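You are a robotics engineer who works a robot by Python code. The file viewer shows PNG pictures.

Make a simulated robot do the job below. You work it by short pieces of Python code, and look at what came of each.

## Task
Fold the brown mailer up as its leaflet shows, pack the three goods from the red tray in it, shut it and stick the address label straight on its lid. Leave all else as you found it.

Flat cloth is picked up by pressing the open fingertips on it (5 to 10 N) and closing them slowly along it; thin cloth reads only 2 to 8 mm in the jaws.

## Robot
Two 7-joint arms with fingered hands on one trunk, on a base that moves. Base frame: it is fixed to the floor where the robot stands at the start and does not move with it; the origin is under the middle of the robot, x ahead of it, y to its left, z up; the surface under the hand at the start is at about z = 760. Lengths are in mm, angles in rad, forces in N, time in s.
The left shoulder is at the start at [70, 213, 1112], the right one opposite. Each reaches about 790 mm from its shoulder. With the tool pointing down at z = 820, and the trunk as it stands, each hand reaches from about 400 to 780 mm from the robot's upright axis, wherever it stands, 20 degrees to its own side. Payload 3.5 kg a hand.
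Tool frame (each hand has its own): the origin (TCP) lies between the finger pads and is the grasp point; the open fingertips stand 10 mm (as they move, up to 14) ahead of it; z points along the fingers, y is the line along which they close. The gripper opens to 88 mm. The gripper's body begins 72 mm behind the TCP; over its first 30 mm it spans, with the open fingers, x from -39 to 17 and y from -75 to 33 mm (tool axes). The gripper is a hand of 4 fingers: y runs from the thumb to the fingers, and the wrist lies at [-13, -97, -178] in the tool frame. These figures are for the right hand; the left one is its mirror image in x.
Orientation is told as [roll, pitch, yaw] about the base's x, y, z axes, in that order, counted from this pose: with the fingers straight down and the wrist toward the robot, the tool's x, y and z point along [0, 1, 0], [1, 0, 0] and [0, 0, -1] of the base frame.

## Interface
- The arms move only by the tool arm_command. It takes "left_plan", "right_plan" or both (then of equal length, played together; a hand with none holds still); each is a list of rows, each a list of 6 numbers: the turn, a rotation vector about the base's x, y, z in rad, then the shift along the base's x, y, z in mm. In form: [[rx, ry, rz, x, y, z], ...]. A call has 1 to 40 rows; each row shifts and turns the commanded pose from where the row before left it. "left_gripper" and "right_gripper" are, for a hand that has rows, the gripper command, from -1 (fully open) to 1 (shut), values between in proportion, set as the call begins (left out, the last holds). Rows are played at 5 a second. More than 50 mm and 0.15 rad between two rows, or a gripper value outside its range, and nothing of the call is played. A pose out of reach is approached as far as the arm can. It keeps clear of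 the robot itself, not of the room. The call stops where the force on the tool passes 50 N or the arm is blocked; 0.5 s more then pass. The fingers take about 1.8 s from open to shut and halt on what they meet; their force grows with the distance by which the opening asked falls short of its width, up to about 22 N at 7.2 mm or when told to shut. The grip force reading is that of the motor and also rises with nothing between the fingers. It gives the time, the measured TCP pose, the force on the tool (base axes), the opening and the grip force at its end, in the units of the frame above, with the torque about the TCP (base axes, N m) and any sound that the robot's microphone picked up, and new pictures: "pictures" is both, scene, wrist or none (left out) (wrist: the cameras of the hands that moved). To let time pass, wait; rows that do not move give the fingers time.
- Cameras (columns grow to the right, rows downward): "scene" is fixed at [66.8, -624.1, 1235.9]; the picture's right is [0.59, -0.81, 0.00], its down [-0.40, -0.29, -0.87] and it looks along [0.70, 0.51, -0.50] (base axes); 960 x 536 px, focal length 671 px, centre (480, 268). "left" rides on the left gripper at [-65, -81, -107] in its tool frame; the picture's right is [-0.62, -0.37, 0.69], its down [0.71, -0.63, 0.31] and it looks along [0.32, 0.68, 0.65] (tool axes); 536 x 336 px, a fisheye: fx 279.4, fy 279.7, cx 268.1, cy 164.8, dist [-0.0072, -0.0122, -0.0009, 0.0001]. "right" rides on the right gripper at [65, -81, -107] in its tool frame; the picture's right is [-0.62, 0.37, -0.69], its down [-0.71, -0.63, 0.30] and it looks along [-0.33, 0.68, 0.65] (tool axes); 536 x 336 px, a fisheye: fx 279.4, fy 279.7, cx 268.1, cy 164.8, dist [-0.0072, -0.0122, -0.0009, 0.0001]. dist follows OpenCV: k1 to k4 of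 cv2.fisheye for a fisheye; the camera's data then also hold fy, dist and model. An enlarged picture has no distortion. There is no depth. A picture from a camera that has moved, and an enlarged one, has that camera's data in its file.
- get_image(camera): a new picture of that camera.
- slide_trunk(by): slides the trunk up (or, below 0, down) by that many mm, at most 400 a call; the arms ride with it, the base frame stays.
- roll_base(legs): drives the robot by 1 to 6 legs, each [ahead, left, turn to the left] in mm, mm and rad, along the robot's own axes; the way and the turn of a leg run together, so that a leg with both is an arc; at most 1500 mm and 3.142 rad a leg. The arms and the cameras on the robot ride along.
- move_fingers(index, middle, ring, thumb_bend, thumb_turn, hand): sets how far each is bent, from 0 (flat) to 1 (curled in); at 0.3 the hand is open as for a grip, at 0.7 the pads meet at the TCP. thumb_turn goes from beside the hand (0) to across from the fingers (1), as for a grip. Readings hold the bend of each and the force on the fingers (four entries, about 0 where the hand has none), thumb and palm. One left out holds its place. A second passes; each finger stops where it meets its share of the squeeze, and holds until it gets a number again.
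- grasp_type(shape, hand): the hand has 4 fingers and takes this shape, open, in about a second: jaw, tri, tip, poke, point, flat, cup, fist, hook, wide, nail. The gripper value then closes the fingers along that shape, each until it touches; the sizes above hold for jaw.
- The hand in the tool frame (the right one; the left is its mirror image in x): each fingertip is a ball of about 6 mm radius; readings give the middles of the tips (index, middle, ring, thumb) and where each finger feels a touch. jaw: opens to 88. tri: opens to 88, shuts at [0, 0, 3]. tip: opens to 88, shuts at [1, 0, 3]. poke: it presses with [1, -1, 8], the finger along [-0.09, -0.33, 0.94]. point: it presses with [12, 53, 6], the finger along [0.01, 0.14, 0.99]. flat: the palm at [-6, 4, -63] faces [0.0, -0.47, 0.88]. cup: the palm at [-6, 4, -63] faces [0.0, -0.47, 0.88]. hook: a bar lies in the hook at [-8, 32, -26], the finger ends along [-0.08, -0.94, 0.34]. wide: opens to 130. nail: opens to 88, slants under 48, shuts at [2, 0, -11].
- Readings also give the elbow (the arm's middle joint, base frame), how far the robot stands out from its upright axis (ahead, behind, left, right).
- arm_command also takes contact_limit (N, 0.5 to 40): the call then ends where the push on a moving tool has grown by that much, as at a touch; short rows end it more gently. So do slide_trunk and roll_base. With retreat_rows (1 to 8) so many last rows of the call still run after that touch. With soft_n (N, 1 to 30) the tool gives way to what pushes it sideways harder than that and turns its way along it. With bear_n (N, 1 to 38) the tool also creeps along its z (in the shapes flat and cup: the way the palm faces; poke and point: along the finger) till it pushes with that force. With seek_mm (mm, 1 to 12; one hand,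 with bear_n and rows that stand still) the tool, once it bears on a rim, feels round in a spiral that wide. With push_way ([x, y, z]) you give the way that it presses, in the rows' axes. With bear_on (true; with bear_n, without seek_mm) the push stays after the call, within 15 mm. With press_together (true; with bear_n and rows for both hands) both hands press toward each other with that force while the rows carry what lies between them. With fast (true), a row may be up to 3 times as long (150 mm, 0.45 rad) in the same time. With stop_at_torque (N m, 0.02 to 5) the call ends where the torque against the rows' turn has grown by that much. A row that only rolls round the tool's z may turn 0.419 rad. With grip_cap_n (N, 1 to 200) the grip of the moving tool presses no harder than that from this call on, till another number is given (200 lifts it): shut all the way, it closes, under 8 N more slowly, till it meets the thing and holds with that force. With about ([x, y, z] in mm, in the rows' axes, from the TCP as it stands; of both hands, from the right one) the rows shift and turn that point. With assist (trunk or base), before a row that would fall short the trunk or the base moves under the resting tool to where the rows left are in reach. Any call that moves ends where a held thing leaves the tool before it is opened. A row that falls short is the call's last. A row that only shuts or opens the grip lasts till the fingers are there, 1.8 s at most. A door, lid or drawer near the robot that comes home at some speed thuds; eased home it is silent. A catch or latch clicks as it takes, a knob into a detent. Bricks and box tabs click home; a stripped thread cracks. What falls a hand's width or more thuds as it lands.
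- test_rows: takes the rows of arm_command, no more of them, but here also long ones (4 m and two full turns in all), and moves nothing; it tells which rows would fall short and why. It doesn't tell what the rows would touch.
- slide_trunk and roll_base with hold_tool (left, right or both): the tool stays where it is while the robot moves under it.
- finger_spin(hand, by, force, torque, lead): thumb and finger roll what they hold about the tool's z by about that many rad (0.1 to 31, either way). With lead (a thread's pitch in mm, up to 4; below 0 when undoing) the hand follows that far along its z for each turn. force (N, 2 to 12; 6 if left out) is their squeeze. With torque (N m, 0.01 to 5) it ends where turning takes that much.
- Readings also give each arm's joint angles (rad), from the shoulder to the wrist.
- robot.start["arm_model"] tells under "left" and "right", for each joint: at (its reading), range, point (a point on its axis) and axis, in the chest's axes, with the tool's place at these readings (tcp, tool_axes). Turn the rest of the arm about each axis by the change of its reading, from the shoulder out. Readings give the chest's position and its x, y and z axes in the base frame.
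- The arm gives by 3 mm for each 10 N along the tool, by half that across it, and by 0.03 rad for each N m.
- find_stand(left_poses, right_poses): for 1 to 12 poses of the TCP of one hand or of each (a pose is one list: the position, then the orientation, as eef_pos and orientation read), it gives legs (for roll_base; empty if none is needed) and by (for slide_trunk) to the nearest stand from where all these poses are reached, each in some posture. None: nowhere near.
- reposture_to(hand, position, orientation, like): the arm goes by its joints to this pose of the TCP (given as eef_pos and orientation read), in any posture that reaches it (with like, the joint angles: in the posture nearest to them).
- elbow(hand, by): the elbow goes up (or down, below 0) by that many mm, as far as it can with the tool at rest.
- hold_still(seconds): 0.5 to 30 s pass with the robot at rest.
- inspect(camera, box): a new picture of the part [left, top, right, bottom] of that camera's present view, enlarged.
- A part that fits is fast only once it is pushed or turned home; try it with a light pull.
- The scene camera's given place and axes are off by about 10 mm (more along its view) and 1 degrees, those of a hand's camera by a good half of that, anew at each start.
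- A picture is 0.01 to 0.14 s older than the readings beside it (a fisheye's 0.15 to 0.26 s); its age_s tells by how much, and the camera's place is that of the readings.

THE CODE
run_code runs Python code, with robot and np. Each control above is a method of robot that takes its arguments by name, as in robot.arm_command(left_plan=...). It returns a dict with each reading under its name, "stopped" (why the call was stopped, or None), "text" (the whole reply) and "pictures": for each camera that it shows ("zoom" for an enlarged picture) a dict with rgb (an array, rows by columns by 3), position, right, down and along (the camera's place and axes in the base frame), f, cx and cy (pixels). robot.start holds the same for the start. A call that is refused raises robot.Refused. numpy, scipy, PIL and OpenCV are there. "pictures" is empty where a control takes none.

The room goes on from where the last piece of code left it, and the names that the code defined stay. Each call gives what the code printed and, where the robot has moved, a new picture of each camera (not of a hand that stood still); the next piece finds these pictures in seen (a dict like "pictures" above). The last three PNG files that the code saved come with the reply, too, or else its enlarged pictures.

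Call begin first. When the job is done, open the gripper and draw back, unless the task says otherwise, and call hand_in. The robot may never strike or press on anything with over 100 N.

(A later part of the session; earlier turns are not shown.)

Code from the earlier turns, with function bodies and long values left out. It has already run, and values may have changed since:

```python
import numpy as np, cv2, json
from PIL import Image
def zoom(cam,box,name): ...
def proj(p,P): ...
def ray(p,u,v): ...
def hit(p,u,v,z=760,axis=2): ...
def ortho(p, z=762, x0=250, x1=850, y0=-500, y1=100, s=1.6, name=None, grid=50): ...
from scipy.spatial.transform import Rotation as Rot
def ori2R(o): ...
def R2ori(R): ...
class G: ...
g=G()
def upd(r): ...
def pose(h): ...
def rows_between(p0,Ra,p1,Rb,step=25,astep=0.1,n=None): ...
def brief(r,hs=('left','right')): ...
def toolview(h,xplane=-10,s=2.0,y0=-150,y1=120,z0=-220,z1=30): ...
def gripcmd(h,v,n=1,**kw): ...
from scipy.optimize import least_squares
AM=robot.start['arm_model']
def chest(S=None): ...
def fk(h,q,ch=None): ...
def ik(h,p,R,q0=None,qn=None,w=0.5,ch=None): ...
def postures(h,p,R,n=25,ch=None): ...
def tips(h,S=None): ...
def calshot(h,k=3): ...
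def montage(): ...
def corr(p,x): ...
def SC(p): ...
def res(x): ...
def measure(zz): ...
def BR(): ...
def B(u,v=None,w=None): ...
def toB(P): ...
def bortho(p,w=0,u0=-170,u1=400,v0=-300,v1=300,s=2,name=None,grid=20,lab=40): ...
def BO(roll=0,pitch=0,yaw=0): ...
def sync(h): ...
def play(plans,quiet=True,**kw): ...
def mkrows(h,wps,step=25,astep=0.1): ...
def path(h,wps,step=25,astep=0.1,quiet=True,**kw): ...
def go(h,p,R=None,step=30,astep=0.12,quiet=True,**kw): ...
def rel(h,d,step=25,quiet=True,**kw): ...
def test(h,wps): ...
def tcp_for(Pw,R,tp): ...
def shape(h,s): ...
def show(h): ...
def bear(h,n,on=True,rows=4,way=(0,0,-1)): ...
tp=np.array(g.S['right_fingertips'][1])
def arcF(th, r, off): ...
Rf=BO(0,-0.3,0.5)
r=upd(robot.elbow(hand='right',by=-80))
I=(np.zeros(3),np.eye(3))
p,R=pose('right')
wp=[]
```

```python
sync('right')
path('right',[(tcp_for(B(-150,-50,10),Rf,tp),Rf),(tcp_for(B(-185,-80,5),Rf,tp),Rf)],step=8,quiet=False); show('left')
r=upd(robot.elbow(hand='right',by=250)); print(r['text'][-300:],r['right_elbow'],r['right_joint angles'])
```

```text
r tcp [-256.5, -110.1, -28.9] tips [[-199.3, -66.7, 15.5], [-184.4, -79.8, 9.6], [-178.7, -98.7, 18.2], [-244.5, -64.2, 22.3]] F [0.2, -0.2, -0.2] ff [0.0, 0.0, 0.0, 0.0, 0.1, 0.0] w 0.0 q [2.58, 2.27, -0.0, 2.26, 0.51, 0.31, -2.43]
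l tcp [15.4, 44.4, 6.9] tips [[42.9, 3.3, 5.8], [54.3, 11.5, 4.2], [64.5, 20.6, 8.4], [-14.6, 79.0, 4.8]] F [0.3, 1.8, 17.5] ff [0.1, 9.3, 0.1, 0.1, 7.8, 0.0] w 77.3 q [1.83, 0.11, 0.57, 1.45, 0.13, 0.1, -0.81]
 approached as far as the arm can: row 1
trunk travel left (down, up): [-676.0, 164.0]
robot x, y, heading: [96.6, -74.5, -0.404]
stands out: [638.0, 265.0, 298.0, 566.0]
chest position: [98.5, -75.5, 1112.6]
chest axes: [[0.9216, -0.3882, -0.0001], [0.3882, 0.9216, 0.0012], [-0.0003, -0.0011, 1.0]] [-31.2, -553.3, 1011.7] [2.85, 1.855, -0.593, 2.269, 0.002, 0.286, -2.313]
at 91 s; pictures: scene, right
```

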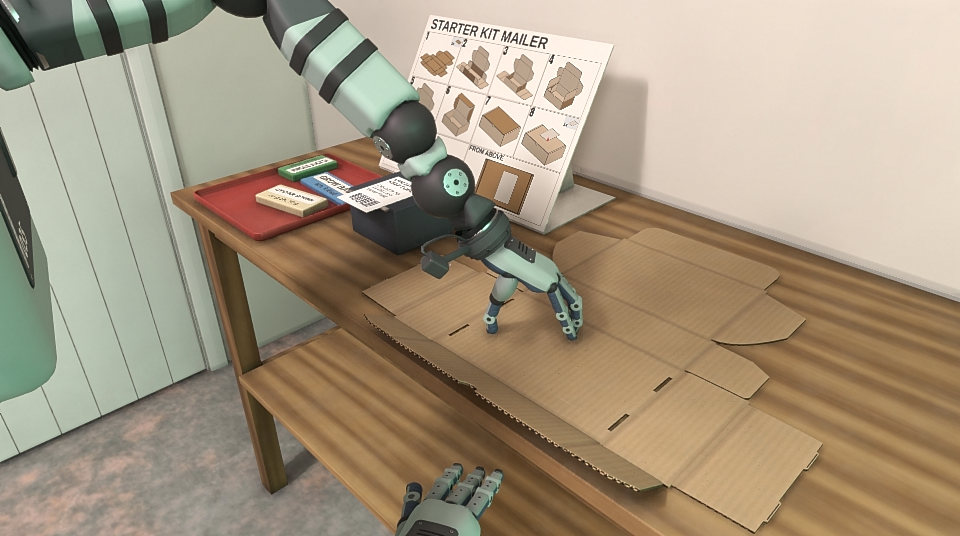

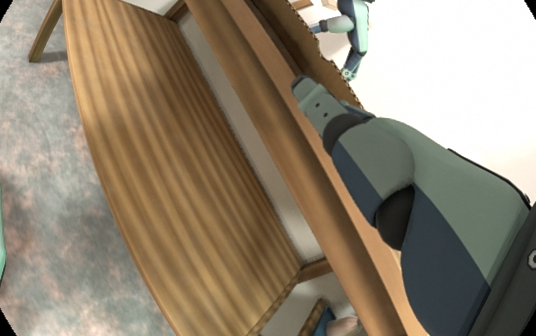

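```python
def hingeT(pt,axis,ang):
    a=np.array(axis,float); Rm=Rot.from_rotvec(a*np.radians(ang)).as_matrix(); pt=np.array(pt,float)
    T=np.eye(4); T[:3,:3]=Rm; T[:3,3]=pt-Rm@pt; return T
HZ=-1.5
def boxmodel(a):
    A=lambda k:a.get(k,0); out={}
    def add(n,T,poly): P=np.array([[x,y,0,1] for x,y in poly],float); out[n]=(P@T.T)[:,:3]
    I4=np.eye(4)
    add('base',I4,[(-77.5,-122),(77.5,-122),(77.5,122),(-77.5,122)])
    TF=hingeT((-77.5,0,HZ),(0,1,0),A('F')); TB=hingeT((77.5,0,HZ),(0,-1,0),A('B'))
    add('F',TF,[(-77.5,-119),(-149,-119),(-149,-10),(-139,-5),(-139,5),(-149,10),(-149,119),(-77.5,119)])
    add('B',TB,[(77.5,-119),(149.5,-119),(149.5,119),(77.5,119)])
    TL=TB@hingeT((149.5,0,HZ),(0,-1,0),A('L')); add('L',TL,[(149.5,-112),(299,-112),(299,112),(149.5,112)])
    TT=TL@hingeT((299,0,HZ),(0,-1,0),A('T')); add('T',TT,[(299,-108),(348,-106),(360,-101),(365,-90),(365,90),(360,101),(348,106),(299,108)])
    for s,n in ((1,'l'),(-1,'r')):
        add('eF'+n,TF@hingeT((0,s*119,HZ),(s,0,0),A('eF'+n)),[(-81,s*119),(-81,s*188),(-85,s*192),(-132,s*192),(-145,s*167),(-148,s*119)])
        add('eB'+n,TB@hingeT((0,s*119,HZ),(s,0,0),A('eB'+n)),[(81,s*119),(81,s*188),(85,s*192),(132,s*192),(145,s*167),(148,s*119)])
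        TO=hingeT((0,s*122.3,HZ),(s,0,0),A('O'+n)); add('O'+n,TO,[(-78,s*122.3),(78,s*122.3),(78,s*195.3),(-78,s*195.3)])
        TS=TO@hingeT((0,s*195.3,HZ),(s,0,0),A('S'+n)); add('S'+n,TS,[(-74,s*195.3),(74,s*195.3),(74,s*202.3),(-74,s*202.3)])
        TI=TS@hingeT((0,s*202.3,HZ),(s,0,0),A('I'+n)); add('I'+n,TI,[(-74,s*202.3),(74,s*202.3),(71,s*273),(56,s*273),(54,s*276),(27,s*276),(25,s*273),(-25,s*273),(-27,s*276),(-54,s*276),(-56,s*273),(-71,s*273)])
        add('W'+n,TL@hingeT((0,s*110,HZ),(s,0,0),A('W'+n)),[(152,s*112),(156,s*130),(168,s*145),(190,s*162),(216,s*175),(270,s*175),(296,s*112)])
        for k,(u0,u1) in enumerate(((25,56.5),(-56.5,-25))): add('slot%d'%k+n,I4,[(u0,s*113.5),(u1,s*113.5),(u1,s*118),(u0,s*118)])
    return out
def overlay(p,a,name=None,only=None):
    im=np.ascontiguousarray(p['rgb']).copy()
    for k,P in boxmodel(a).items():
        if only and k not in only: continue
        Q=np.vstack([np.linspace(P[i],P[(i+1)%len(P)],8) for i in range(len(P))])
        uv=proj(p,B(Q))
        for i in range(len(uv)-1):
            if uv[i,0]>-900 and uv[i+1,0]>-900: cv2.line(im,tuple((uv[i]*8).astype(int)),tuple((uv[i+1]*8).astype(int)),(0,255,255),1,cv2.LINE_AA,3)
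    if name: Image.fromarray(im).save(name)
    return im
def szoom(box): return SC(robot.inspect(camera='scene',box=box)['pictures']['zoom'])
g.a={'F':30}
z=szoom([340,215,860,536]); overlay(z,g.a,'ov.png')
def jsim(h,q1,n=10):
    q0=np.array(g.S[h+'_joint angles'])
    for s_ in np.linspace(0,1,n):
        p,R,P_=fk(h,q0+(np.array(q1)-q0)*s_); print(toB(p+np.array(g.S[h+'_fingertips'][1])@R.T).round(),'elbow',P_[3].round())
pt=tcp_for(B(-200,-130,60),Rf,tp)
q1,e=ik('right',pt,Rf,q0=[1.8,0.8,0.24,2.23,-0.6,0.5,-1.8]); print(q1.round(2),e); jsim('right',q1)
```

```text
[ 2.14  0.97 -0.4   2.34 -0.87  0.18 -2.01] 0.002114402727036251
[-188.  -78.    8.] elbow [ -35. -552. 1012.]
[-194. -105.    8.] elbow [ -36. -560. 1039.]
[-200. -128.   12.] elbow [ -31. -568. 1065.]
[-204. -146.   17.] elbow [ -22. -575. 1091.]
[-206. -157.   24.] elbow [  -8. -581. 1114.]
[-206. -163.   32.] elbow [  11. -585. 1134.]
[-205. -163.   41.] elbow [  34. -587. 1151.]
[-203. -157.   48.] elbow [  59. -588. 1163.]
[-201. -145.   55.] elbow [  87. -587. 1172.]
[-199. -129.   61.] elbow [ 117. -584. 1176.]
at 93 s; pictures: ov.png
```

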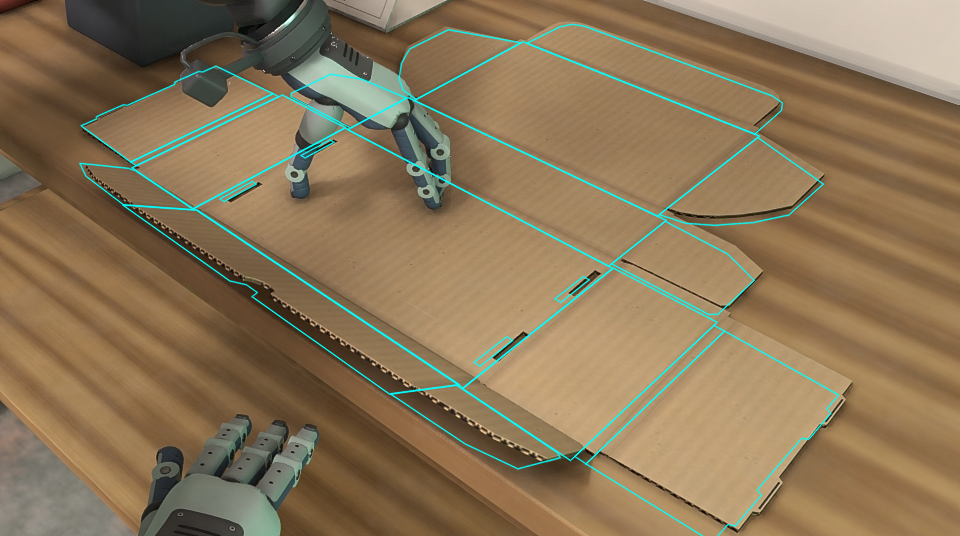

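```python
def fit(obs,free=(),pose_free=True,zfree=False):
    # obs: list of (pic,panel,idx or None,(u,v))
    bc0=g.bc.copy(); y0=g.byaw; a0=dict(g.a)
    def setx(x):
        g.bc=bc0+np.array([x[0],x[1],0])*pose_free; g.byaw=y0+x[2]*0.01*pose_free
        for k,d in zip(free,x[3:]): g.a[k]=a0.get(k,0)+d
    def f(x):
        setx(x); M=boxmodel(g.a); o=[]
        for p,pan,i,uv in obs:
            P=M[pan].mean(0) if i is None else M[pan][i]
            Pw=B(P); d=np.linalg.norm(Pw-p['position'])
            o+=list((proj(p,Pw)-uv)*d/p['f'])
        return np.r_[o,0.01*x]
    s=least_squares(f,np.zeros(3+len(free))); setx(s.x)
    print('bc',g.bc.round(1),'yaw %.2f'%np.degrees(g.byaw),{k:round(g.a[k],1) for k in free},'res',s.fun[:2*len(obs)].round(1))
fit([(z,'slot1r',None,(510,346)),(z,'slot0r',None,(584,283)),(z,'slot1l',None,(243,192)),(z,'eFl',3,(82,164)),(z,'eFr',3,(574,457))],free=('F',))
r=upd(robot.reposture_to(hand='right',position=list(pt),orientation=list(R2ori(Rf)),like=[1.95,0.8,0.0,2.3,-0.8,0.3,-1.9])); sync('right'); show('right'); show('left'); print(r['right_elbow'])
```

```text
bc [ 612.8 -328.8  763. ] yaw -7.26 {'F': np.float64(37.2)} res [ 3.7  0.6  0.7 -1.  -1.1  4.   1.5  1.8 -4.6 -3.1]
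r tcp [-286.4, -134.9, 23.5] tips [[-225.7, -95.9, 67.5], [-211.9, -110.1, 61.5], [-207.6, -129.4, 70.1], [-270.6, -90.0, 74.6]] F [-0.4, -0.1, 0.4] ff [0.0, 0.0, 0.0, 0.1, 0.0, 0.0] w 0.0 q [2.24, 1.06, -0.42, 2.37, -0.75, 0.16, -2.04]
l tcp [15.4, 48.6, 8.6] tips [[39.9, 5.8, 7.5], [51.9, 13.1, 5.9], [62.7, 21.5, 10.2], [-12.1, 85.3, 6.5]] F [1.0, 1.4, 17.7] ff [0.1, 10.1, 0.0, 0.0, 8.0, 0.1] w 77.5 q [1.84, 0.11, 0.57, 1.45, 0.13, 0.1, -0.81]
[87.7, -589.5, 1171.8]
at 97 s; pictures: scene, right
```

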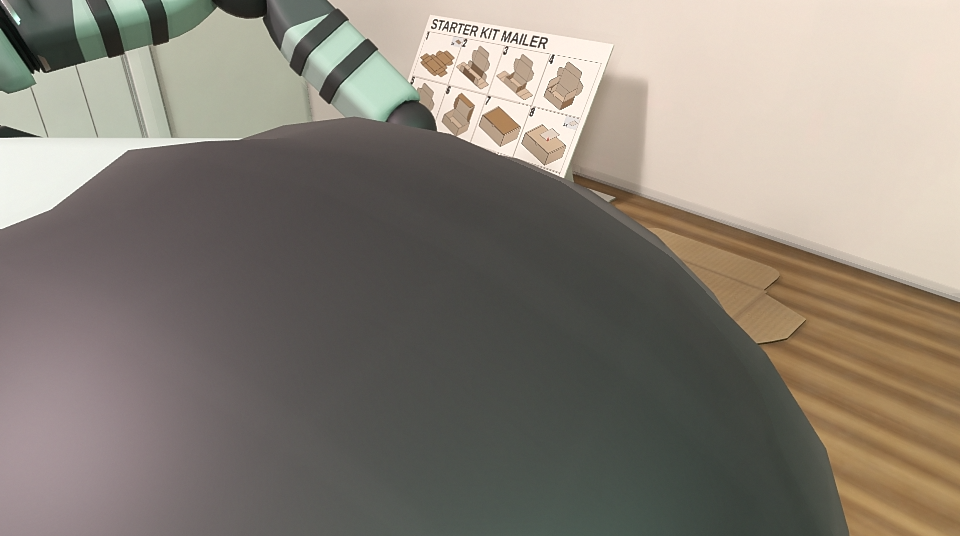

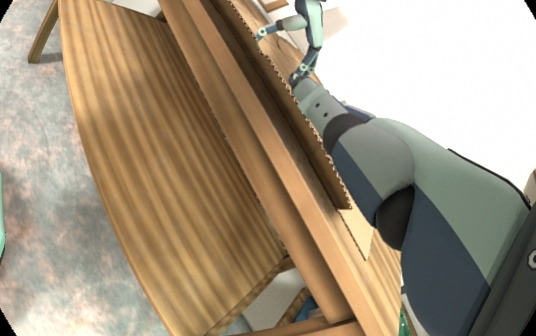

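```python
fit([(z,'slot1r',None,(510,346)),(z,'slot0r',None,(584,283)),(z,'slot1l',None,(243,192)),(z,'Ir',2,(851,384)),(z,'Il',11,(85,128)),(z,'eBr',3,(762,271))])
fit([(z,'eFl',3,(82,164))],free=('F',),pose_free=False)
overlay(z,g.a,'ov.png')
u,w=arcF(np.radians(40),53,22)
go('right',tcp_for(B(u-15,-60,w),Rf,tp),step=15,quiet=False)
r=upd(robot.elbow(hand='right',by=40)); show('right'); print(r['right_elbow'])
```

```text
bc [ 615.5 -327.6  763. ] yaw -9.66 {} res [-0.6  0.3 -0.4  0.3  1.9 -0.4  0.1 -0.5 -1.   0.1  0.   0.3]
bc [ 615.5 -327.6  763. ] yaw -9.66 {'F': np.float64(30.0)} res [3.4 1.2]
r tcp [-218.7, -85.8, -19.6] tips [[-159.7, -44.4, 24.5], [-145.4, -58.1, 18.5], [-140.2, -77.1, 27.0], [-204.8, -40.3, 31.5]] F [-0.5, 0.3, 0.1] ff [0.0, 0.0, 0.1, 0.1, 0.0, 0.1] w 0.0 q [1.71, 0.89, 0.19, 2.22, -0.72, 0.43, -1.92]
r tcp [-218.9, -86.0, -19.4] tips [[-159.9, -44.6, 24.7], [-145.5, -58.3, 18.7], [-140.4, -77.4, 27.2], [-205.0, -40.6, 31.7]] F [0.5, -0.4, -0.4] ff [0.0, 0.0, 0.1, 0.0, 0.0, 0.0] w 0.0 q [1.65, 0.59, -0.03, 2.12, -1.06, 0.49, -1.84]
[245.6, -545.9, 1123.3]
at 102 s; pictures: scene, right, ov.png
```

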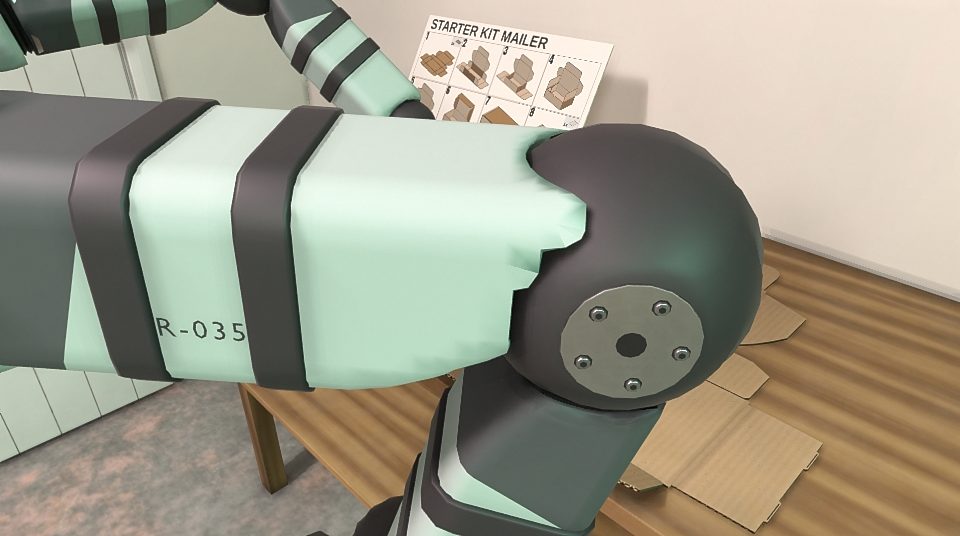

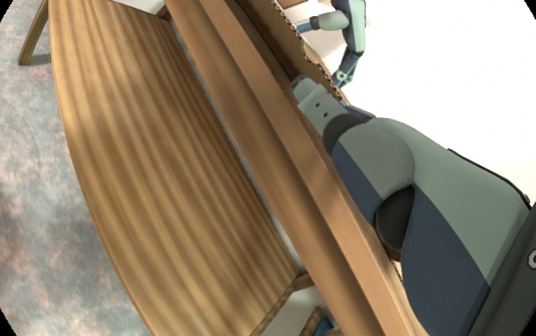

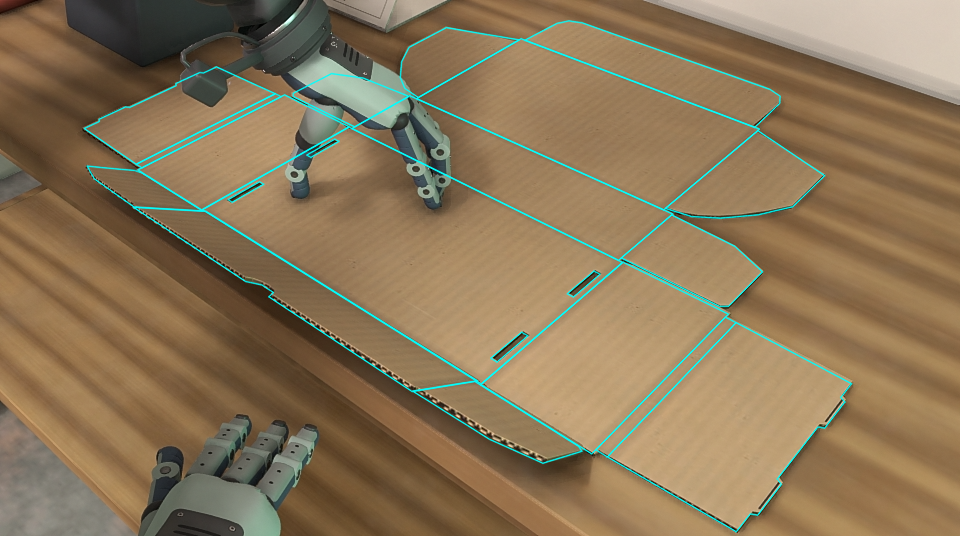

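```python
def handspheres(h,p=None,R=None,tp_=None):
    if p is None: p,R=pose(h)
    sx=1 if h=='right' else -1
    T=np.array(g.S[h+'_fingertips'] if tp_ is None else tp_,float)*[sx,1,1]
    L=[((-13,-97,-178),43,'wrist'),((-13,-68,-140),33,'link'),((65,-81,-107),20,'cam'),((40,-70,-115),10,'camarm')]
    ax=np.array([0,0.605,0.796]); e2=np.array([0,0.796,-0.605])
    for a_ in np.arange(0,6.28,0.785): L.append((np.array([-13,-50,-116])+22*(np.cos(a_)*np.array([1,0,0])+np.sin(a_)*e2),15,'flange'))
    for x in (-25,-10,5):
        for y,z_,r_ in ((-32,-90,17),(-10,-80,15),(16,-67,14)): L.append(((x,y,z_),r_,'palm'))
    for k,x in enumerate((10,-10,-29)):
        m=np.array([x,26,-63.]); t=T[k]; d=t-m; n=np.linalg.norm(d); l1,l2=42,38
        a_=min(l1,(l1*l1-l2*l2+n*n)/(2*n)); hh=np.sqrt(max(l1*l1-a_*a_,0)); nn=np.array([0,d[2],-d[1]]); nn/=np.linalg.norm(nn)
        j=m+d/n*a_+nn*hh*0.8
        for s_ in (0,.33,.66,1): L.append((m+(j-m)*s_,8,'f%d'%k))
        for s_ in (.33,.66): L.append((j+(t-j)*s_,7.5,'f%d'%k))
        L.append((t,6.5,'tip%d'%k))
    m=np.array([5,-28,-70.]); t=T[3]
    for s_,r_ in ((0,14),(.25,11),(.5,8),(.75,8)): L.append((m+(t-m)*s_,r_,'thumb'))
    L.append((t,6.5,'tip3'))
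    C=np.array([l[0] for l in L],float)*[sx,1,1]
    return p+C@R.T,np.array([l[1] for l in L],float),[l[2] for l in L]
def polydist(C,P):
    n=np.cross(P[1]-P[0],P[-1]-P[0]); n/=np.linalg.norm(n); e1=(P[1]-P[0])/np.linalg.norm(P[1]-P[0]); e2=np.cross(n,e1)
    Q=np.stack([(P-P[0])@e1,(P-P[0])@e2],1).astype(np.float32)
    out=[]
    for c_ in C:
        d=c_-P[0]; s_=cv2.pointPolygonTest(Q,(float(d@e1),float(d@e2)),True)
        out.append(np.hypot(d@n,min(s_,0)))
    return np.array(out)
def clear(h,p=None,R=None,a=None,tp_=None,lim=10,other=True):
    C,r_,nm=handspheres(h,p,R,tp_); Cb=toB(C); o=[]
    for k,P in boxmodel(a or g.a).items():
        if k.startswith('slot'): continue
        d=polydist(Cb,P)-r_; best={}
        for di,ni in zip(d,nm):
            if di<lim: best[ni]=min(best.get(ni,99),di)
        if best: o.append(k+':'+','.join('%s %.0f'%x for x in best.items()))
    d=C[:,2]-r_-760; i=np.argmin(d); o.append('table %s %.0f'%(nm[i],d[i]))
    if other is not False:
        h2='left' if h=='right' else 'right'
        C2,r2,n2=handspheres(h2) if other is True else handspheres(h2,*other)
        D=np.linalg.norm(C[:,None]-C2[None],axis=2)-r_[:,None]-r2[None]; i,j=np.unravel_index(D.argmin(),D.shape); o.append('hand %s-%s %.0f'%(nm[i],n2[j],D[i,j]))
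    print(' | '.join(o))
clear('left',a={'F':125},lim=25)
u,w=arcF(np.radians(120),55,9); clear('right',tcp_for(B(u,-35,w),Rf,tp),Rf,a={'F':120})
tp=np.array(g.S['right_fingertips'][1])
for th in (25,45,60,75,90,103,115):
    u,w=arcF(np.radians(th),55,10)
    go('right',tcp_for(B(u,-35,w),Rf,tp),step=5,quiet=False,contact_limit=10)
    if not g.ok: break
show('left')
pl_=robot.get_image(camera='left')['pictures']['left']
```

```text
base:f0 12,tip0 1,f1 11,tip1 -0,f2 15,tip2 4,thumb 16,tip3 -0 | F:thumb 11 | B:tip1 24,f2 20,tip2 15 | table tip1 3 | hand cam-tip0 136
F:tip1 5,tip2 5 | table tip1 50 | hand tip3-cam 78
r tcp [-204.2, -61.8, -25.0] tips [[-145.2, -20.4, 19.1], [-130.9, -34.1, 13.1], [-127.6, -52.1, 17.9], [-190.3, -16.4, 26.1]] F [1.0, -0.5, 0.4] ff [0.0, 0.0, 0.1, 0.0, 0.0, 0.1] w 0.0 q [1.63, 0.52, 0.05, 2.1, -1.02, 0.57, -1.79]
r tcp [-197.3, -62.6, -4.5] tips [[-138.0, -21.1, 39.1], [-124.4, -35.1, 30.4], [-122.9, -54.8, 31.7], [-183.1, -17.1, 46.4]] F [-1.1, 0.0, -2.2] ff [0.0, 0.1, 2.4, 0.0, 0.1, 0.0] w 0.0 q [1.71, 0.52, 0.03, 2.15, -0.97, 0.57, -1.74]
r tcp [-187.2, -64.1, 4.3] tips [[-127.9, -22.5, 47.7], [-113.3, -36.5, 41.0], [-110.8, -55.6, 47.8], [-172.9, -18.5, 55.2]] F [-2.6, -0.6, -4.0] ff [0.2, 0.0, 4.4, 0.0, 0.1, 0.1] w 0.0 q [1.77, 0.5, 0.03, 2.15, -0.93, 0.57, -1.68]
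r tcp [-176.1, -61.7, 13.4] tips [[-116.9, -20.4, 57.2], [-101.6, -33.4, 52.5], [-98.2, -53.5, 58.4], [-162.0, -16.2, 64.5]] F [-3.7, -1.6, -2.6] ff [0.0, 0.1, 4.8, 0.0, 0.0, 0.0] w 0.0 q [1.81, 0.48, 0.03, 2.14, -0.89, 0.57, -1.61]
r tcp [-162.9, -62.7, 17.0] tips [[-103.8, -21.1, 60.8], [-88.5, -34.1, 56.1], [-86.5, -54.3, 58.9], [-148.9, -17.1, 68.0]] F [-3.6, -0.6, -2.2] ff [0.0, 0.1, 4.9, 0.0, 0.0, 0.0] w 0.0 q [1.84, 0.46, 0.04, 2.11, -0.84, 0.56, -1.54]
r tcp [-149.4, -62.7, 17.5] tips [[-90.3, -21.2, 61.2], [-73.8, -33.7, 56.2], [-73.0, -54.4, 59.3], [-135.3, -17.2, 68.5]] F [-3.4, 0.1, -3.4] ff [0.0, 0.1, 6.3, 0.0, 0.0, 0.1] w 0.0 q [1.85, 0.44, 0.06, 2.08, -0.8, 0.55, -1.47]
r tcp [-137.2, -61.6, 18.7] tips [[-78.6, -20.3, 63.3], [-63.6, -32.6, 56.9], [-56.2, -54.6, 72.7], [-123.7, -16.3, 70.0]] F [-3.9, -0.6, 0.2] ff [0.0, 3.4, 0.2, 0.1, 0.1, 0.0] w 0.0 q [1.86, 0.42, 0.07, 2.04, -0.78, 0.54, -1.43]
l tcp [13.8, 46.2, 7.2] tips [[40.0, 4.4, 6.3], [51.1, 12.0, 6.2], [62.1, 21.0, 9.0], [-15.3, 82.9, 6.4]] F [2.5, -1.0, 18.5] ff [0.1, 9.4, 0.0, 0.0, 9.2, 0.1] w 77.7 q [1.76, 0.11, 0.59, 1.4, 0.12, 0.12, -0.85]
at 113 s; pictures: scene, right
```

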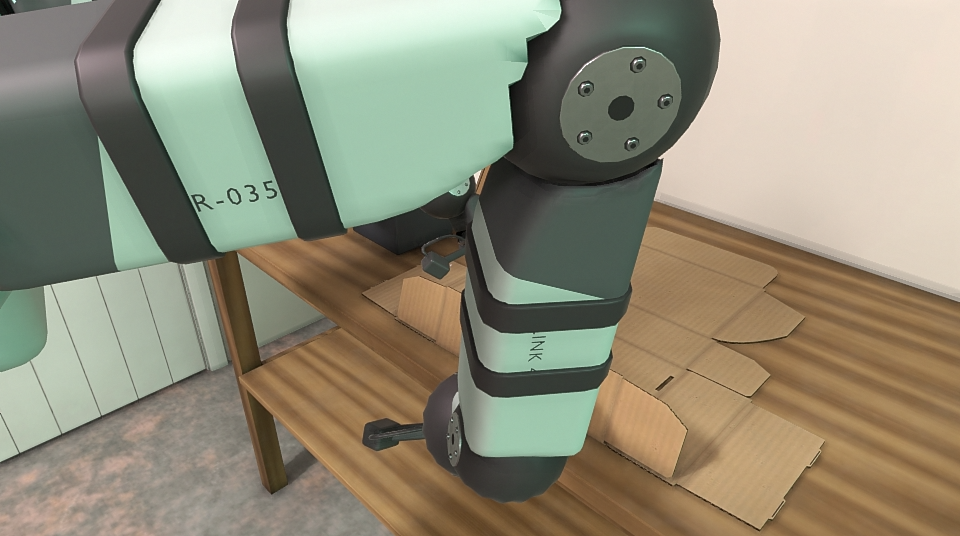

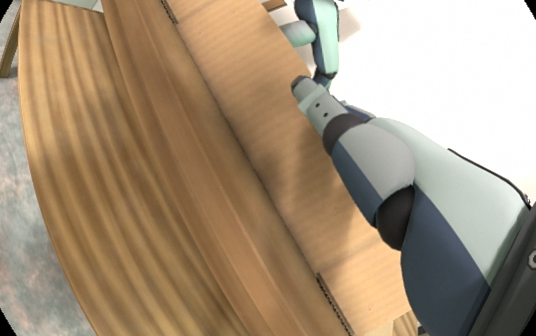

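```python
z=szoom([560,330,860,536]); g.a['F']=110; overlay(z,g.a,'ov.png')
print(g.S.get('right_touch'))
u,w=arcF(np.radians(80),52,25)
go('right',tcp_for(B(u,-35,w),Rf,tp),step=6,quiet=False)
z2=szoom([560,330,860,536]); g.a['F']=90; overlay(z2,g.a,'ov2.png');
```

```text
[None, [-11.6, 93.8, -14.2], None, None]
r tcp [-181.9, -62.4, 17.6] tips [[-124.4, -21.9, 64.4], [-107.5, -34.8, 62.0], [-106.3, -53.8, 65.1], [-169.7, -17.5, 69.6]] F [-4.3, -1.2, 13.4] ff [0.0, 0.0, 13.3, 0.0, 0.1, 0.0] w 0.0 q [1.77, 0.52, 0.03, 2.16, -0.98, 0.57, -1.73]
at 117 s; pictures: scene, right, ov.png, ov2.png
```

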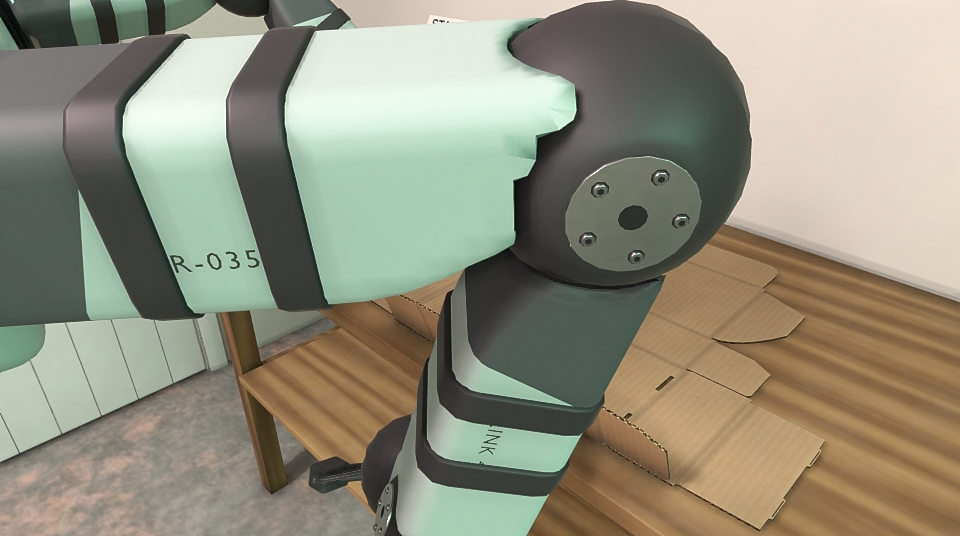

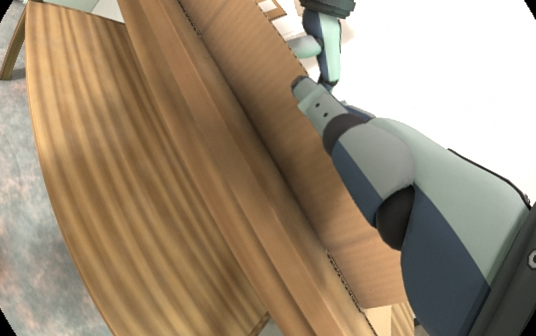

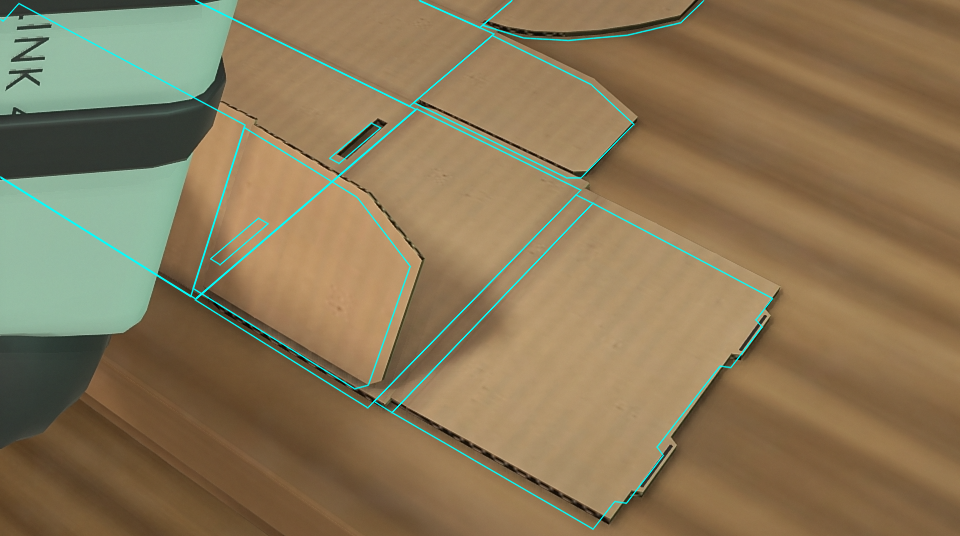

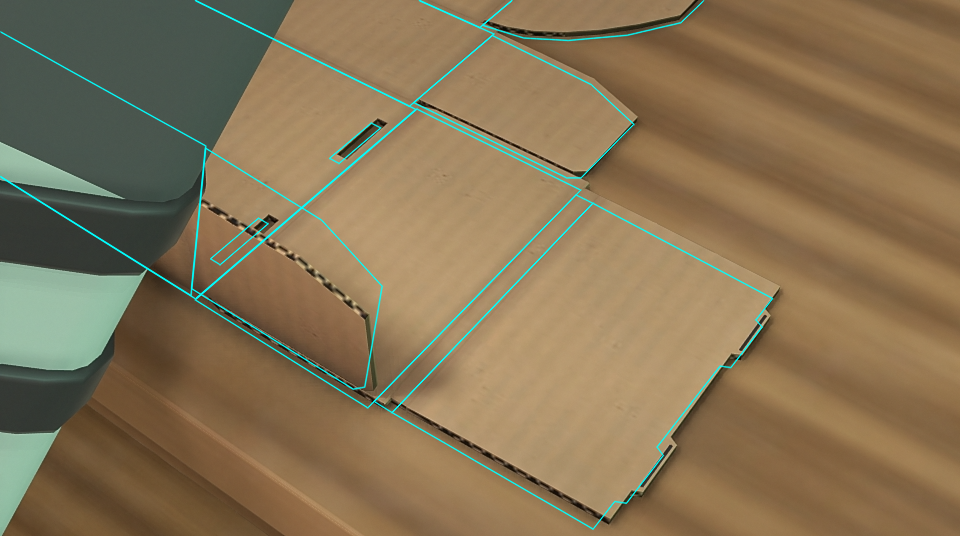

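```python
rel('right',(0,0,25),step=8); rel('right',(-35,0,0),quiet=False)
fit([(z,'slot0r',None,(366,137)),(z,'Ir',2,(780,287)),(z,'Ir',11,(612,519)),(z,'eBr',3,(637,117))])
z2=szoom([560,330,860,536]); g.a['F']=80; overlay(z2,g.a,'ov2.png')
Rf=BO(0,-0.1,0.25)
T=np.array(g.S['right_fingertips']); tp=T[1]; print(((T-tp)@Rf.T@BR()).round())
u,w=arcF(np.radians(75),48,22)
wp=[(tcp_for(B(u,-35,w),Rf,tp),Rf)]
u,w=arcF(np.radians(122),48,8); wp.append((tcp_for(B(u,-35,w),Rf,tp),Rf)); test('right',wp)
clear('right',*wp[1],a={'F':122})
```

```text
r tcp [-218.1, -61.4, 35.2] tips [[-159.2, -19.9, 79.3], [-142.3, -32.7, 76.3], [-142.0, -52.0, 78.7], [-204.3, -15.9, 86.3]] F [0.4, 0.6, -0.4] ff [0.0, 0.1, 0.0, 0.0, 0.0, 0.0] w 0.0 q [1.83, 0.58, -0.04, 2.33, -1.01, 0.57, -1.86]
bc [ 618.4 -329.6  763. ] yaw -8.68 {} res [-1.2  0.2  0.5  0.1 -0.1 -0.1  0.6 -0.5]
[[-13.  16.   5.]
 [  0.   0.   0.]
 [ -3. -19.   4.]
 [-54.  31.  19.]]
every row is in reach
F:tip1 4,tip2 9 | table tip1 41 | hand tip3-cam 69
at 123 s; pictures: scene, right, ov2.png
```

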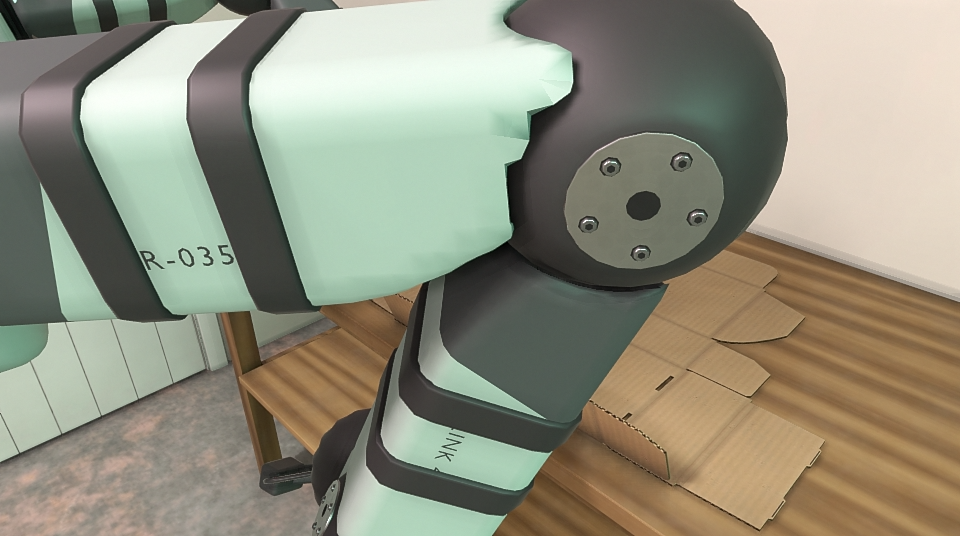

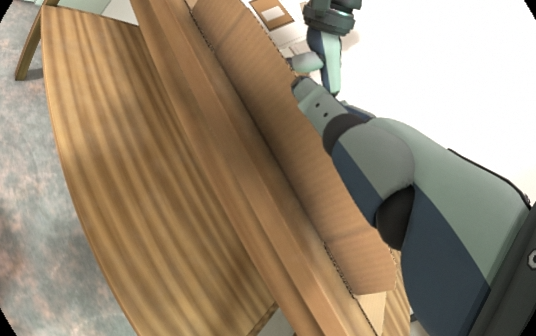

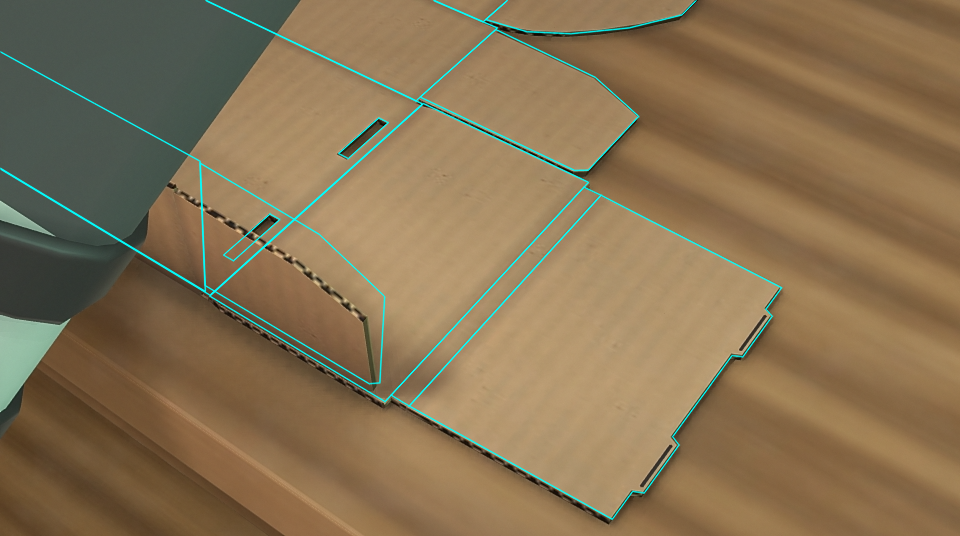

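```python
g.a['F']=68
rel('right',(-10,-20,0))
shape('right','jaw'); gripcmd('right',0.9); print(g.S['right_fingertips'])
sync('left'); rel('left',(0,0,22),step=10); gripcmd('left',-0.6)
go('left',B(28,35,25),BO(0,0,-1.45)); go('left',B(28,35,10),step=8)
bear('left',18,rows=8); clear('left',a={'F':145},lim=15)
Rf=BO(0,-0.55,0.15); tp=np.array([-5,0,3.])
u,w=arcF(np.radians(68),52,28)
wp=[(tcp_for(B(u-10,-45,w+10),Rf,tp),Rf),(tcp_for(B(u,-45,w),Rf,tp),Rf)]
u,w=arcF(np.radians(142),52,10); wp2=[(tcp_for(B(u,-45,w),Rf,tp),Rf)]; test('right',wp+wp2)
clear('right',*wp[1],a={'F':68}); clear('right',*wp2[0],a={'F':142})
```

```text
[[4.8, 4.3, 1.9], [-9.1, 6.4, 2.0], [-23.0, 9.1, 0.3], [1.6, -4.5, 0.5]]
l tcp [27.8, 34.7, 9.9] tips [[26.2, -3.9, 6.2], [41.2, -2.9, 6.8], [55.4, -3.1, 10.4], [23.4, 74.3, 6.1]] F [-2.9, 1.5, 18.6] ff [6.4, 6.1, 0.0, 0.0, 6.3, 0.0] w 70.4 q [1.65, 0.04, 0.49, 0.98, -0.14, -0.46, -1.2]
base:f0 10,tip0 -0,f1 11,tip1 0,f2 14,tip2 4,tip3 -0 | table tip3 3 | hand cam-f0 217
every row is in reach
F:f0 3,f1 1,f2 -2 | table tip3 30 | hand f0-f0 122
F:tip0 6,tip1 4,tip2 6,tip3 8 | table tip3 32 | hand f0-f0 48
at 135 s; pictures: scene, right, left
```

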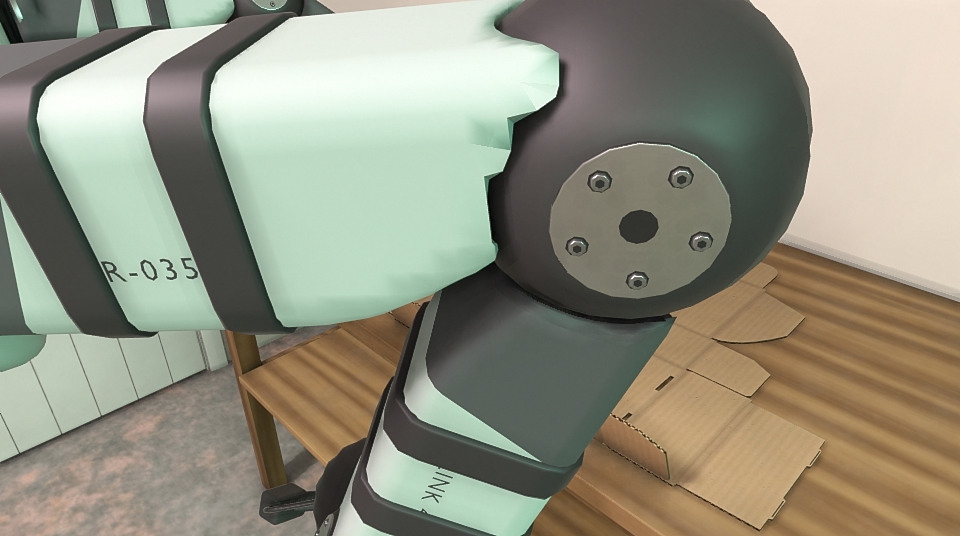

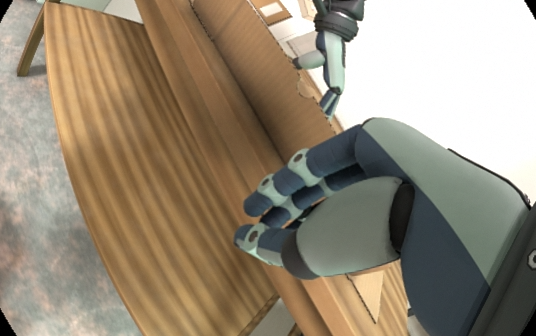

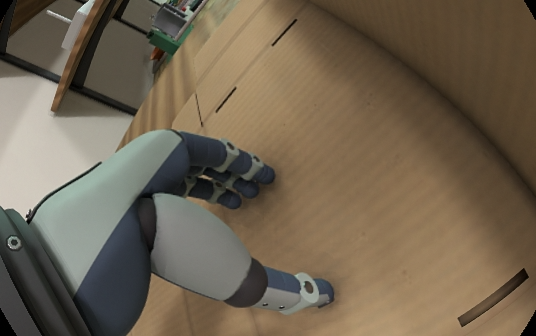

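```python
u,w=arcF(np.radians(68),52,40)
go('right',tcp_for(B(u,-45,w+5),Rf,tp),Rf,step=15)
for th,off in ((75,20),(95,14),(110,11),(125,10),(140,10)):
    u,w=arcF(np.radians(th),52,off)
    go('right',tcp_for(B(u,-45,w),Rf,tp),step=5,quiet=False,contact_limit=10)
    if not g.ok: break
z=szoom([560,330,860,536]); g.a['F']=135; overlay(z,g.a,'ov.png')
for i in range(3):
    r=upd(robot.hold_still(seconds=2)); print(r['right_mean force'])
wp=[]
for th,off in ((120,16),(100,24),(80,45)):
    u,w=arcF(np.radians(th),52,off); wp.append((tcp_for(B(u,-45,w),Rf,tp),Rf))
path('right',wp,step=8,quiet=False)
z2=szoom([560,330,860,536]); g.a['F']=90; overlay(z2,g.a,'ov2.png');
```

```text
r tcp [-112.4, -40.6, 47.6] tips [[-104.7, -34.3, 48.9], [-103.6, -48.4, 49.5], [-101.1, -62.1, 52.1], [-118.5, -41.5, 40.4]] F [-0.9, -0.4, -0.3] ff [0.1, 0.8, 0.0, 0.1, 0.0, 0.0] w 4.0 q [1.55, 0.58, 0.43, 2.09, -1.08, 0.88, -1.89]
r tcp [-89.4, -41.8, 56.0] tips [[-81.6, -35.6, 57.3], [-80.9, -50.1, 56.9], [-78.1, -63.3, 60.5], [-95.4, -42.7, 48.8]] F [-2.2, -0.0, -0.4] ff [0.0, 1.8, 0.0, 0.0, 0.1, 0.0] w 3.2 q [1.62, 0.57, 0.46, 2.05, -0.91, 0.88, -1.72]
r tcp [-73.2, -40.3, 55.1] tips [[-65.5, -34.1, 56.4], [-63.3, -47.6, 56.3], [-61.8, -61.8, 59.6], [-79.3, -41.3, 47.9]] F [-2.7, 0.4, 1.1] ff [0.0, 2.5, 0.1, 0.1, 0.1, 0.1] w 2.8 q [1.64, 0.56, 0.48, 2.0, -0.8, 0.87, -1.61]
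r tcp [-60.0, -40.8, 51.3] tips [[-53.1, -35.0, 52.2], [-50.7, -48.1, 52.9], [-49.2, -62.5, 56.0], [-66.1, -41.8, 44.1]] F [-3.9, -0.4, 1.2] ff [0.4, 3.4, 0.4, 0.1, 0.0, 0.1] w 3.9 q [1.64, 0.53, 0.51, 1.94, -0.72, 0.86, -1.53]
r tcp [-47.0, -40.7, 45.5] tips [[-40.2, -34.9, 46.4], [-37.8, -48.0, 47.1], [-36.7, -63.1, 50.1], [-53.1, -41.6, 38.3]] F [-5.9, -0.8, 3.5] ff [2.2, 4.5, 0.1, 0.0, 0.0, 0.0] w 3.5 q [1.61, 0.53, 0.55, 1.88, -0.67, 0.83, -1.5]
[-5.94, 0.83, 3.02]
[-5.35, 0.64, 2.93]
[-5.36, 0.75, 3.04]
r tcp [-134.4, -40.6, 46.9] tips [[-125.6, -34.6, 47.6], [-124.4, -47.8, 48.5], [-124.1, -63.0, 51.5], [-140.4, -41.5, 39.7]] F [-0.0, 0.7, 0.3] ff [0.0, 0.0, 0.0, 0.0, 0.0, 0.1] w 3.8 q [1.48, 0.6, 0.41, 2.14, -1.24, 0.87, -2.06]
at 153 s; pictures: scene, right, ov.png, ov2.png
```

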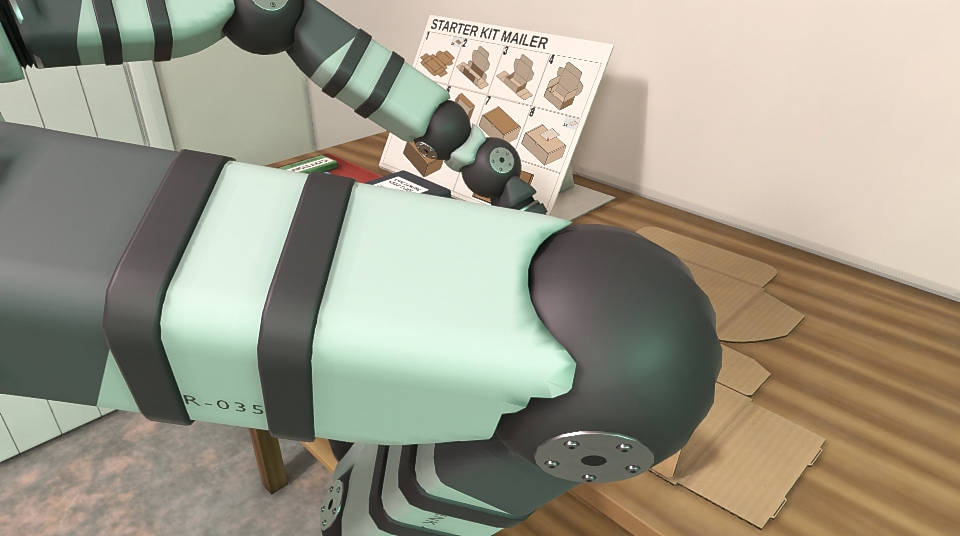

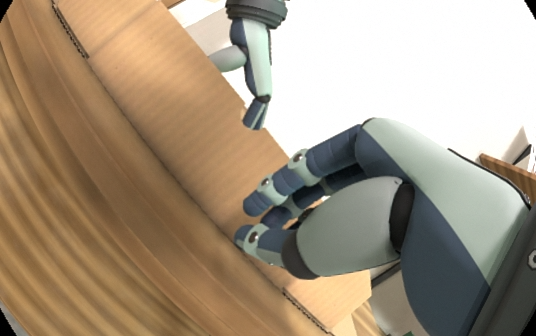

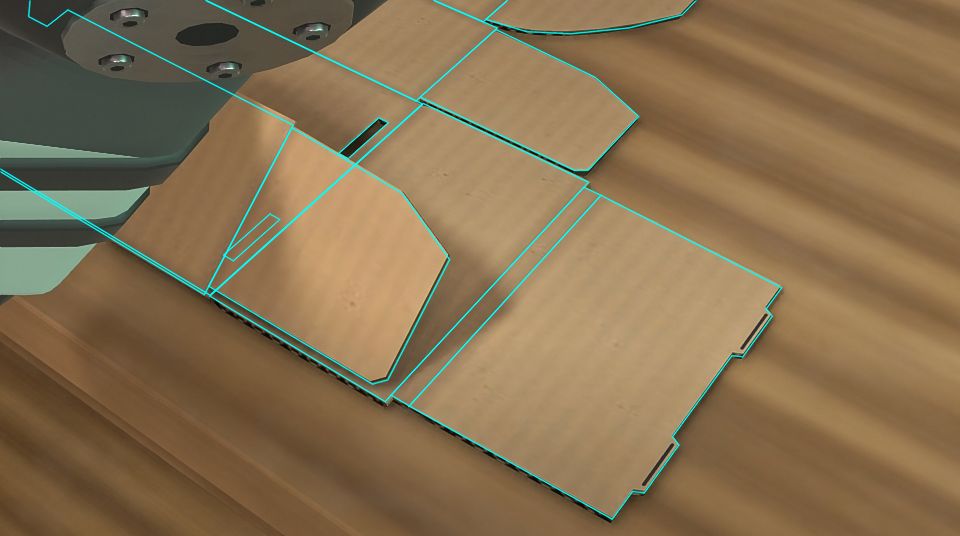

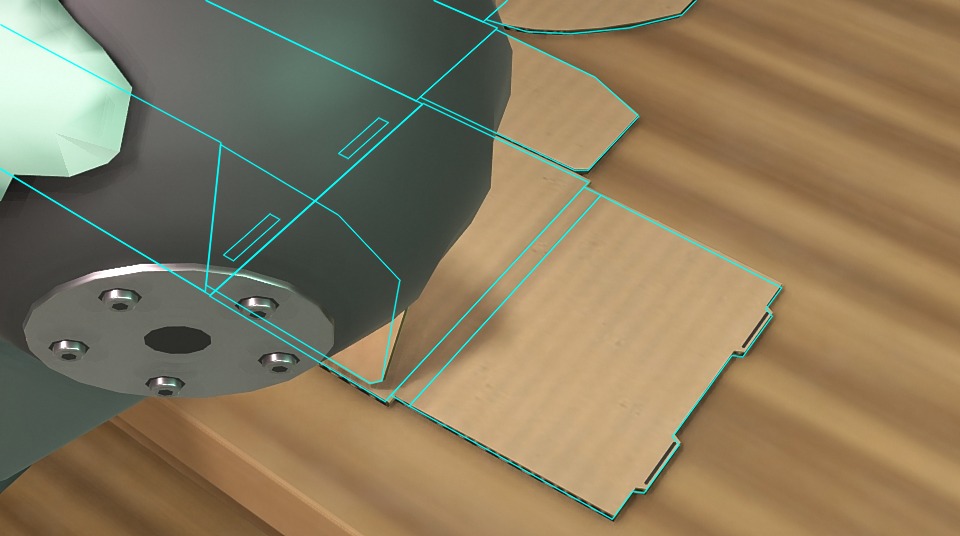

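```python
g.a['F']=97
def stand(u,v,head,z):
    P=B(u,v,0); return np.array([P[0],P[1],z]),Rot.from_euler('z',head).as_matrix()
def best(h,p,R,ch=None,n=4):
    lo,hi=np.array(AM[h]['range']).T; bq=None; bm=-9; sg=1 if h=='left' else -1
    for q0 in ([2.2,0.5,0.4,1.9,0.3,0,0],[1.8,0.9,0.8,1.8,0,0,sg*1.2],[2.0,0.2,0.2,1.8,0,0,-sg*1.2],[1.5,0.6,1.2,1.5,0.5,0,0])[:n]:
        q,e=ik(h,p,R,q0,w=0.3,ch=ch)
        m=np.min(np.minimum(q-lo,hi-q))-e*0.1
        if m>bm: bm,bq=m,q
    return bm,bq
PS={'Lpinch':('left',B(-72,35,50),BO(0,-0.2,0)),
'LpinchUp':('left',B(35,35,158),BO(0,0.7,0)),
'Rpress':('right',B(115,-60,10),BO(0,0,1.57)),
'Lhold':('left',B(35,40,10),BO(0,0,-1.45)),
'Lhold2':('left',B(-30,110,10),BO(0,-0.3,-1.57)),
'Rbehind':('right',B(190,-170,30),BO(0,-0.1,1.4)),
'Rover':('right',B(20,-170,110),BO(0,-0.1,1.7)),
'Rside':('right',B(0,-120,30),BO(0,0,1.57)),
'Rear':('right',B(-100,-170,40),BO(0,0,0.6))}
for st in [(-422,92,-0.3,1112),(-422,92,-0.3,1190),(-422,92,-0.15,1150),(-470,120,-0.3,1112)]:
    ch=stand(*st); print(st,{k:round(best(*v,ch=ch,n=3)[0],2) for k,v in PS.items()})
```

```text
(-422, 92, -0.3, 1112) {'Lpinch': np.float64(-2.06), 'LpinchUp': np.float64(0.33), 'Rpress': np.float64(0.6), 'Lhold': np.float64(0.54), 'Lhold2': np.float64(0.53), 'Rbehind': np.float64(-1.15), 'Rover': np.float64(0.85), 'Rside': np.float64(0.82), 'Rear': np.float64(0.14)}
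(-422, 92, -0.3, 1190) {'Lpinch': np.float64(0.14), 'LpinchUp': np.float64(0.31), 'Rpress': np.float64(0.53), 'Lhold': np.float64(0.49), 'Lhold2': np.float64(0.76), 'Rbehind': np.float64(-2.88), 'Rover': np.float64(0.95), 'Rside': np.float64(0.89), 'Rear': np.float64(0.33)}
(-422, 92, -0.15, 1150) {'Lpinch': np.float64(-2.56), 'LpinchUp': np.float64(0.12), 'Rpress': np.float64(0.8), 'Lhold': np.float64(0.35), 'Lhold2': np.float64(0.71), 'Rbehind': np.float64(0.04), 'Rover': np.float64(0.81), 'Rside': np.float64(0.77), 'Rear': np.float64(0.14)}
(-470, 120, -0.3, 1112) {'Lpinch': np.float64(-0.47), 'LpinchUp': np.float64(0.17), 'Rpress': np.float64(0.38), 'Lhold': np.float64(0.47), 'Lhold2': np.float64(0.74), 'Rbehind': np.float64(-4.86), 'Rover': np.float64(0.82), 'Rside': np.float64(0.88), 'Rear': np.float64(0.34)}
at 153 s; pictures: none, as the robot has not moved
```

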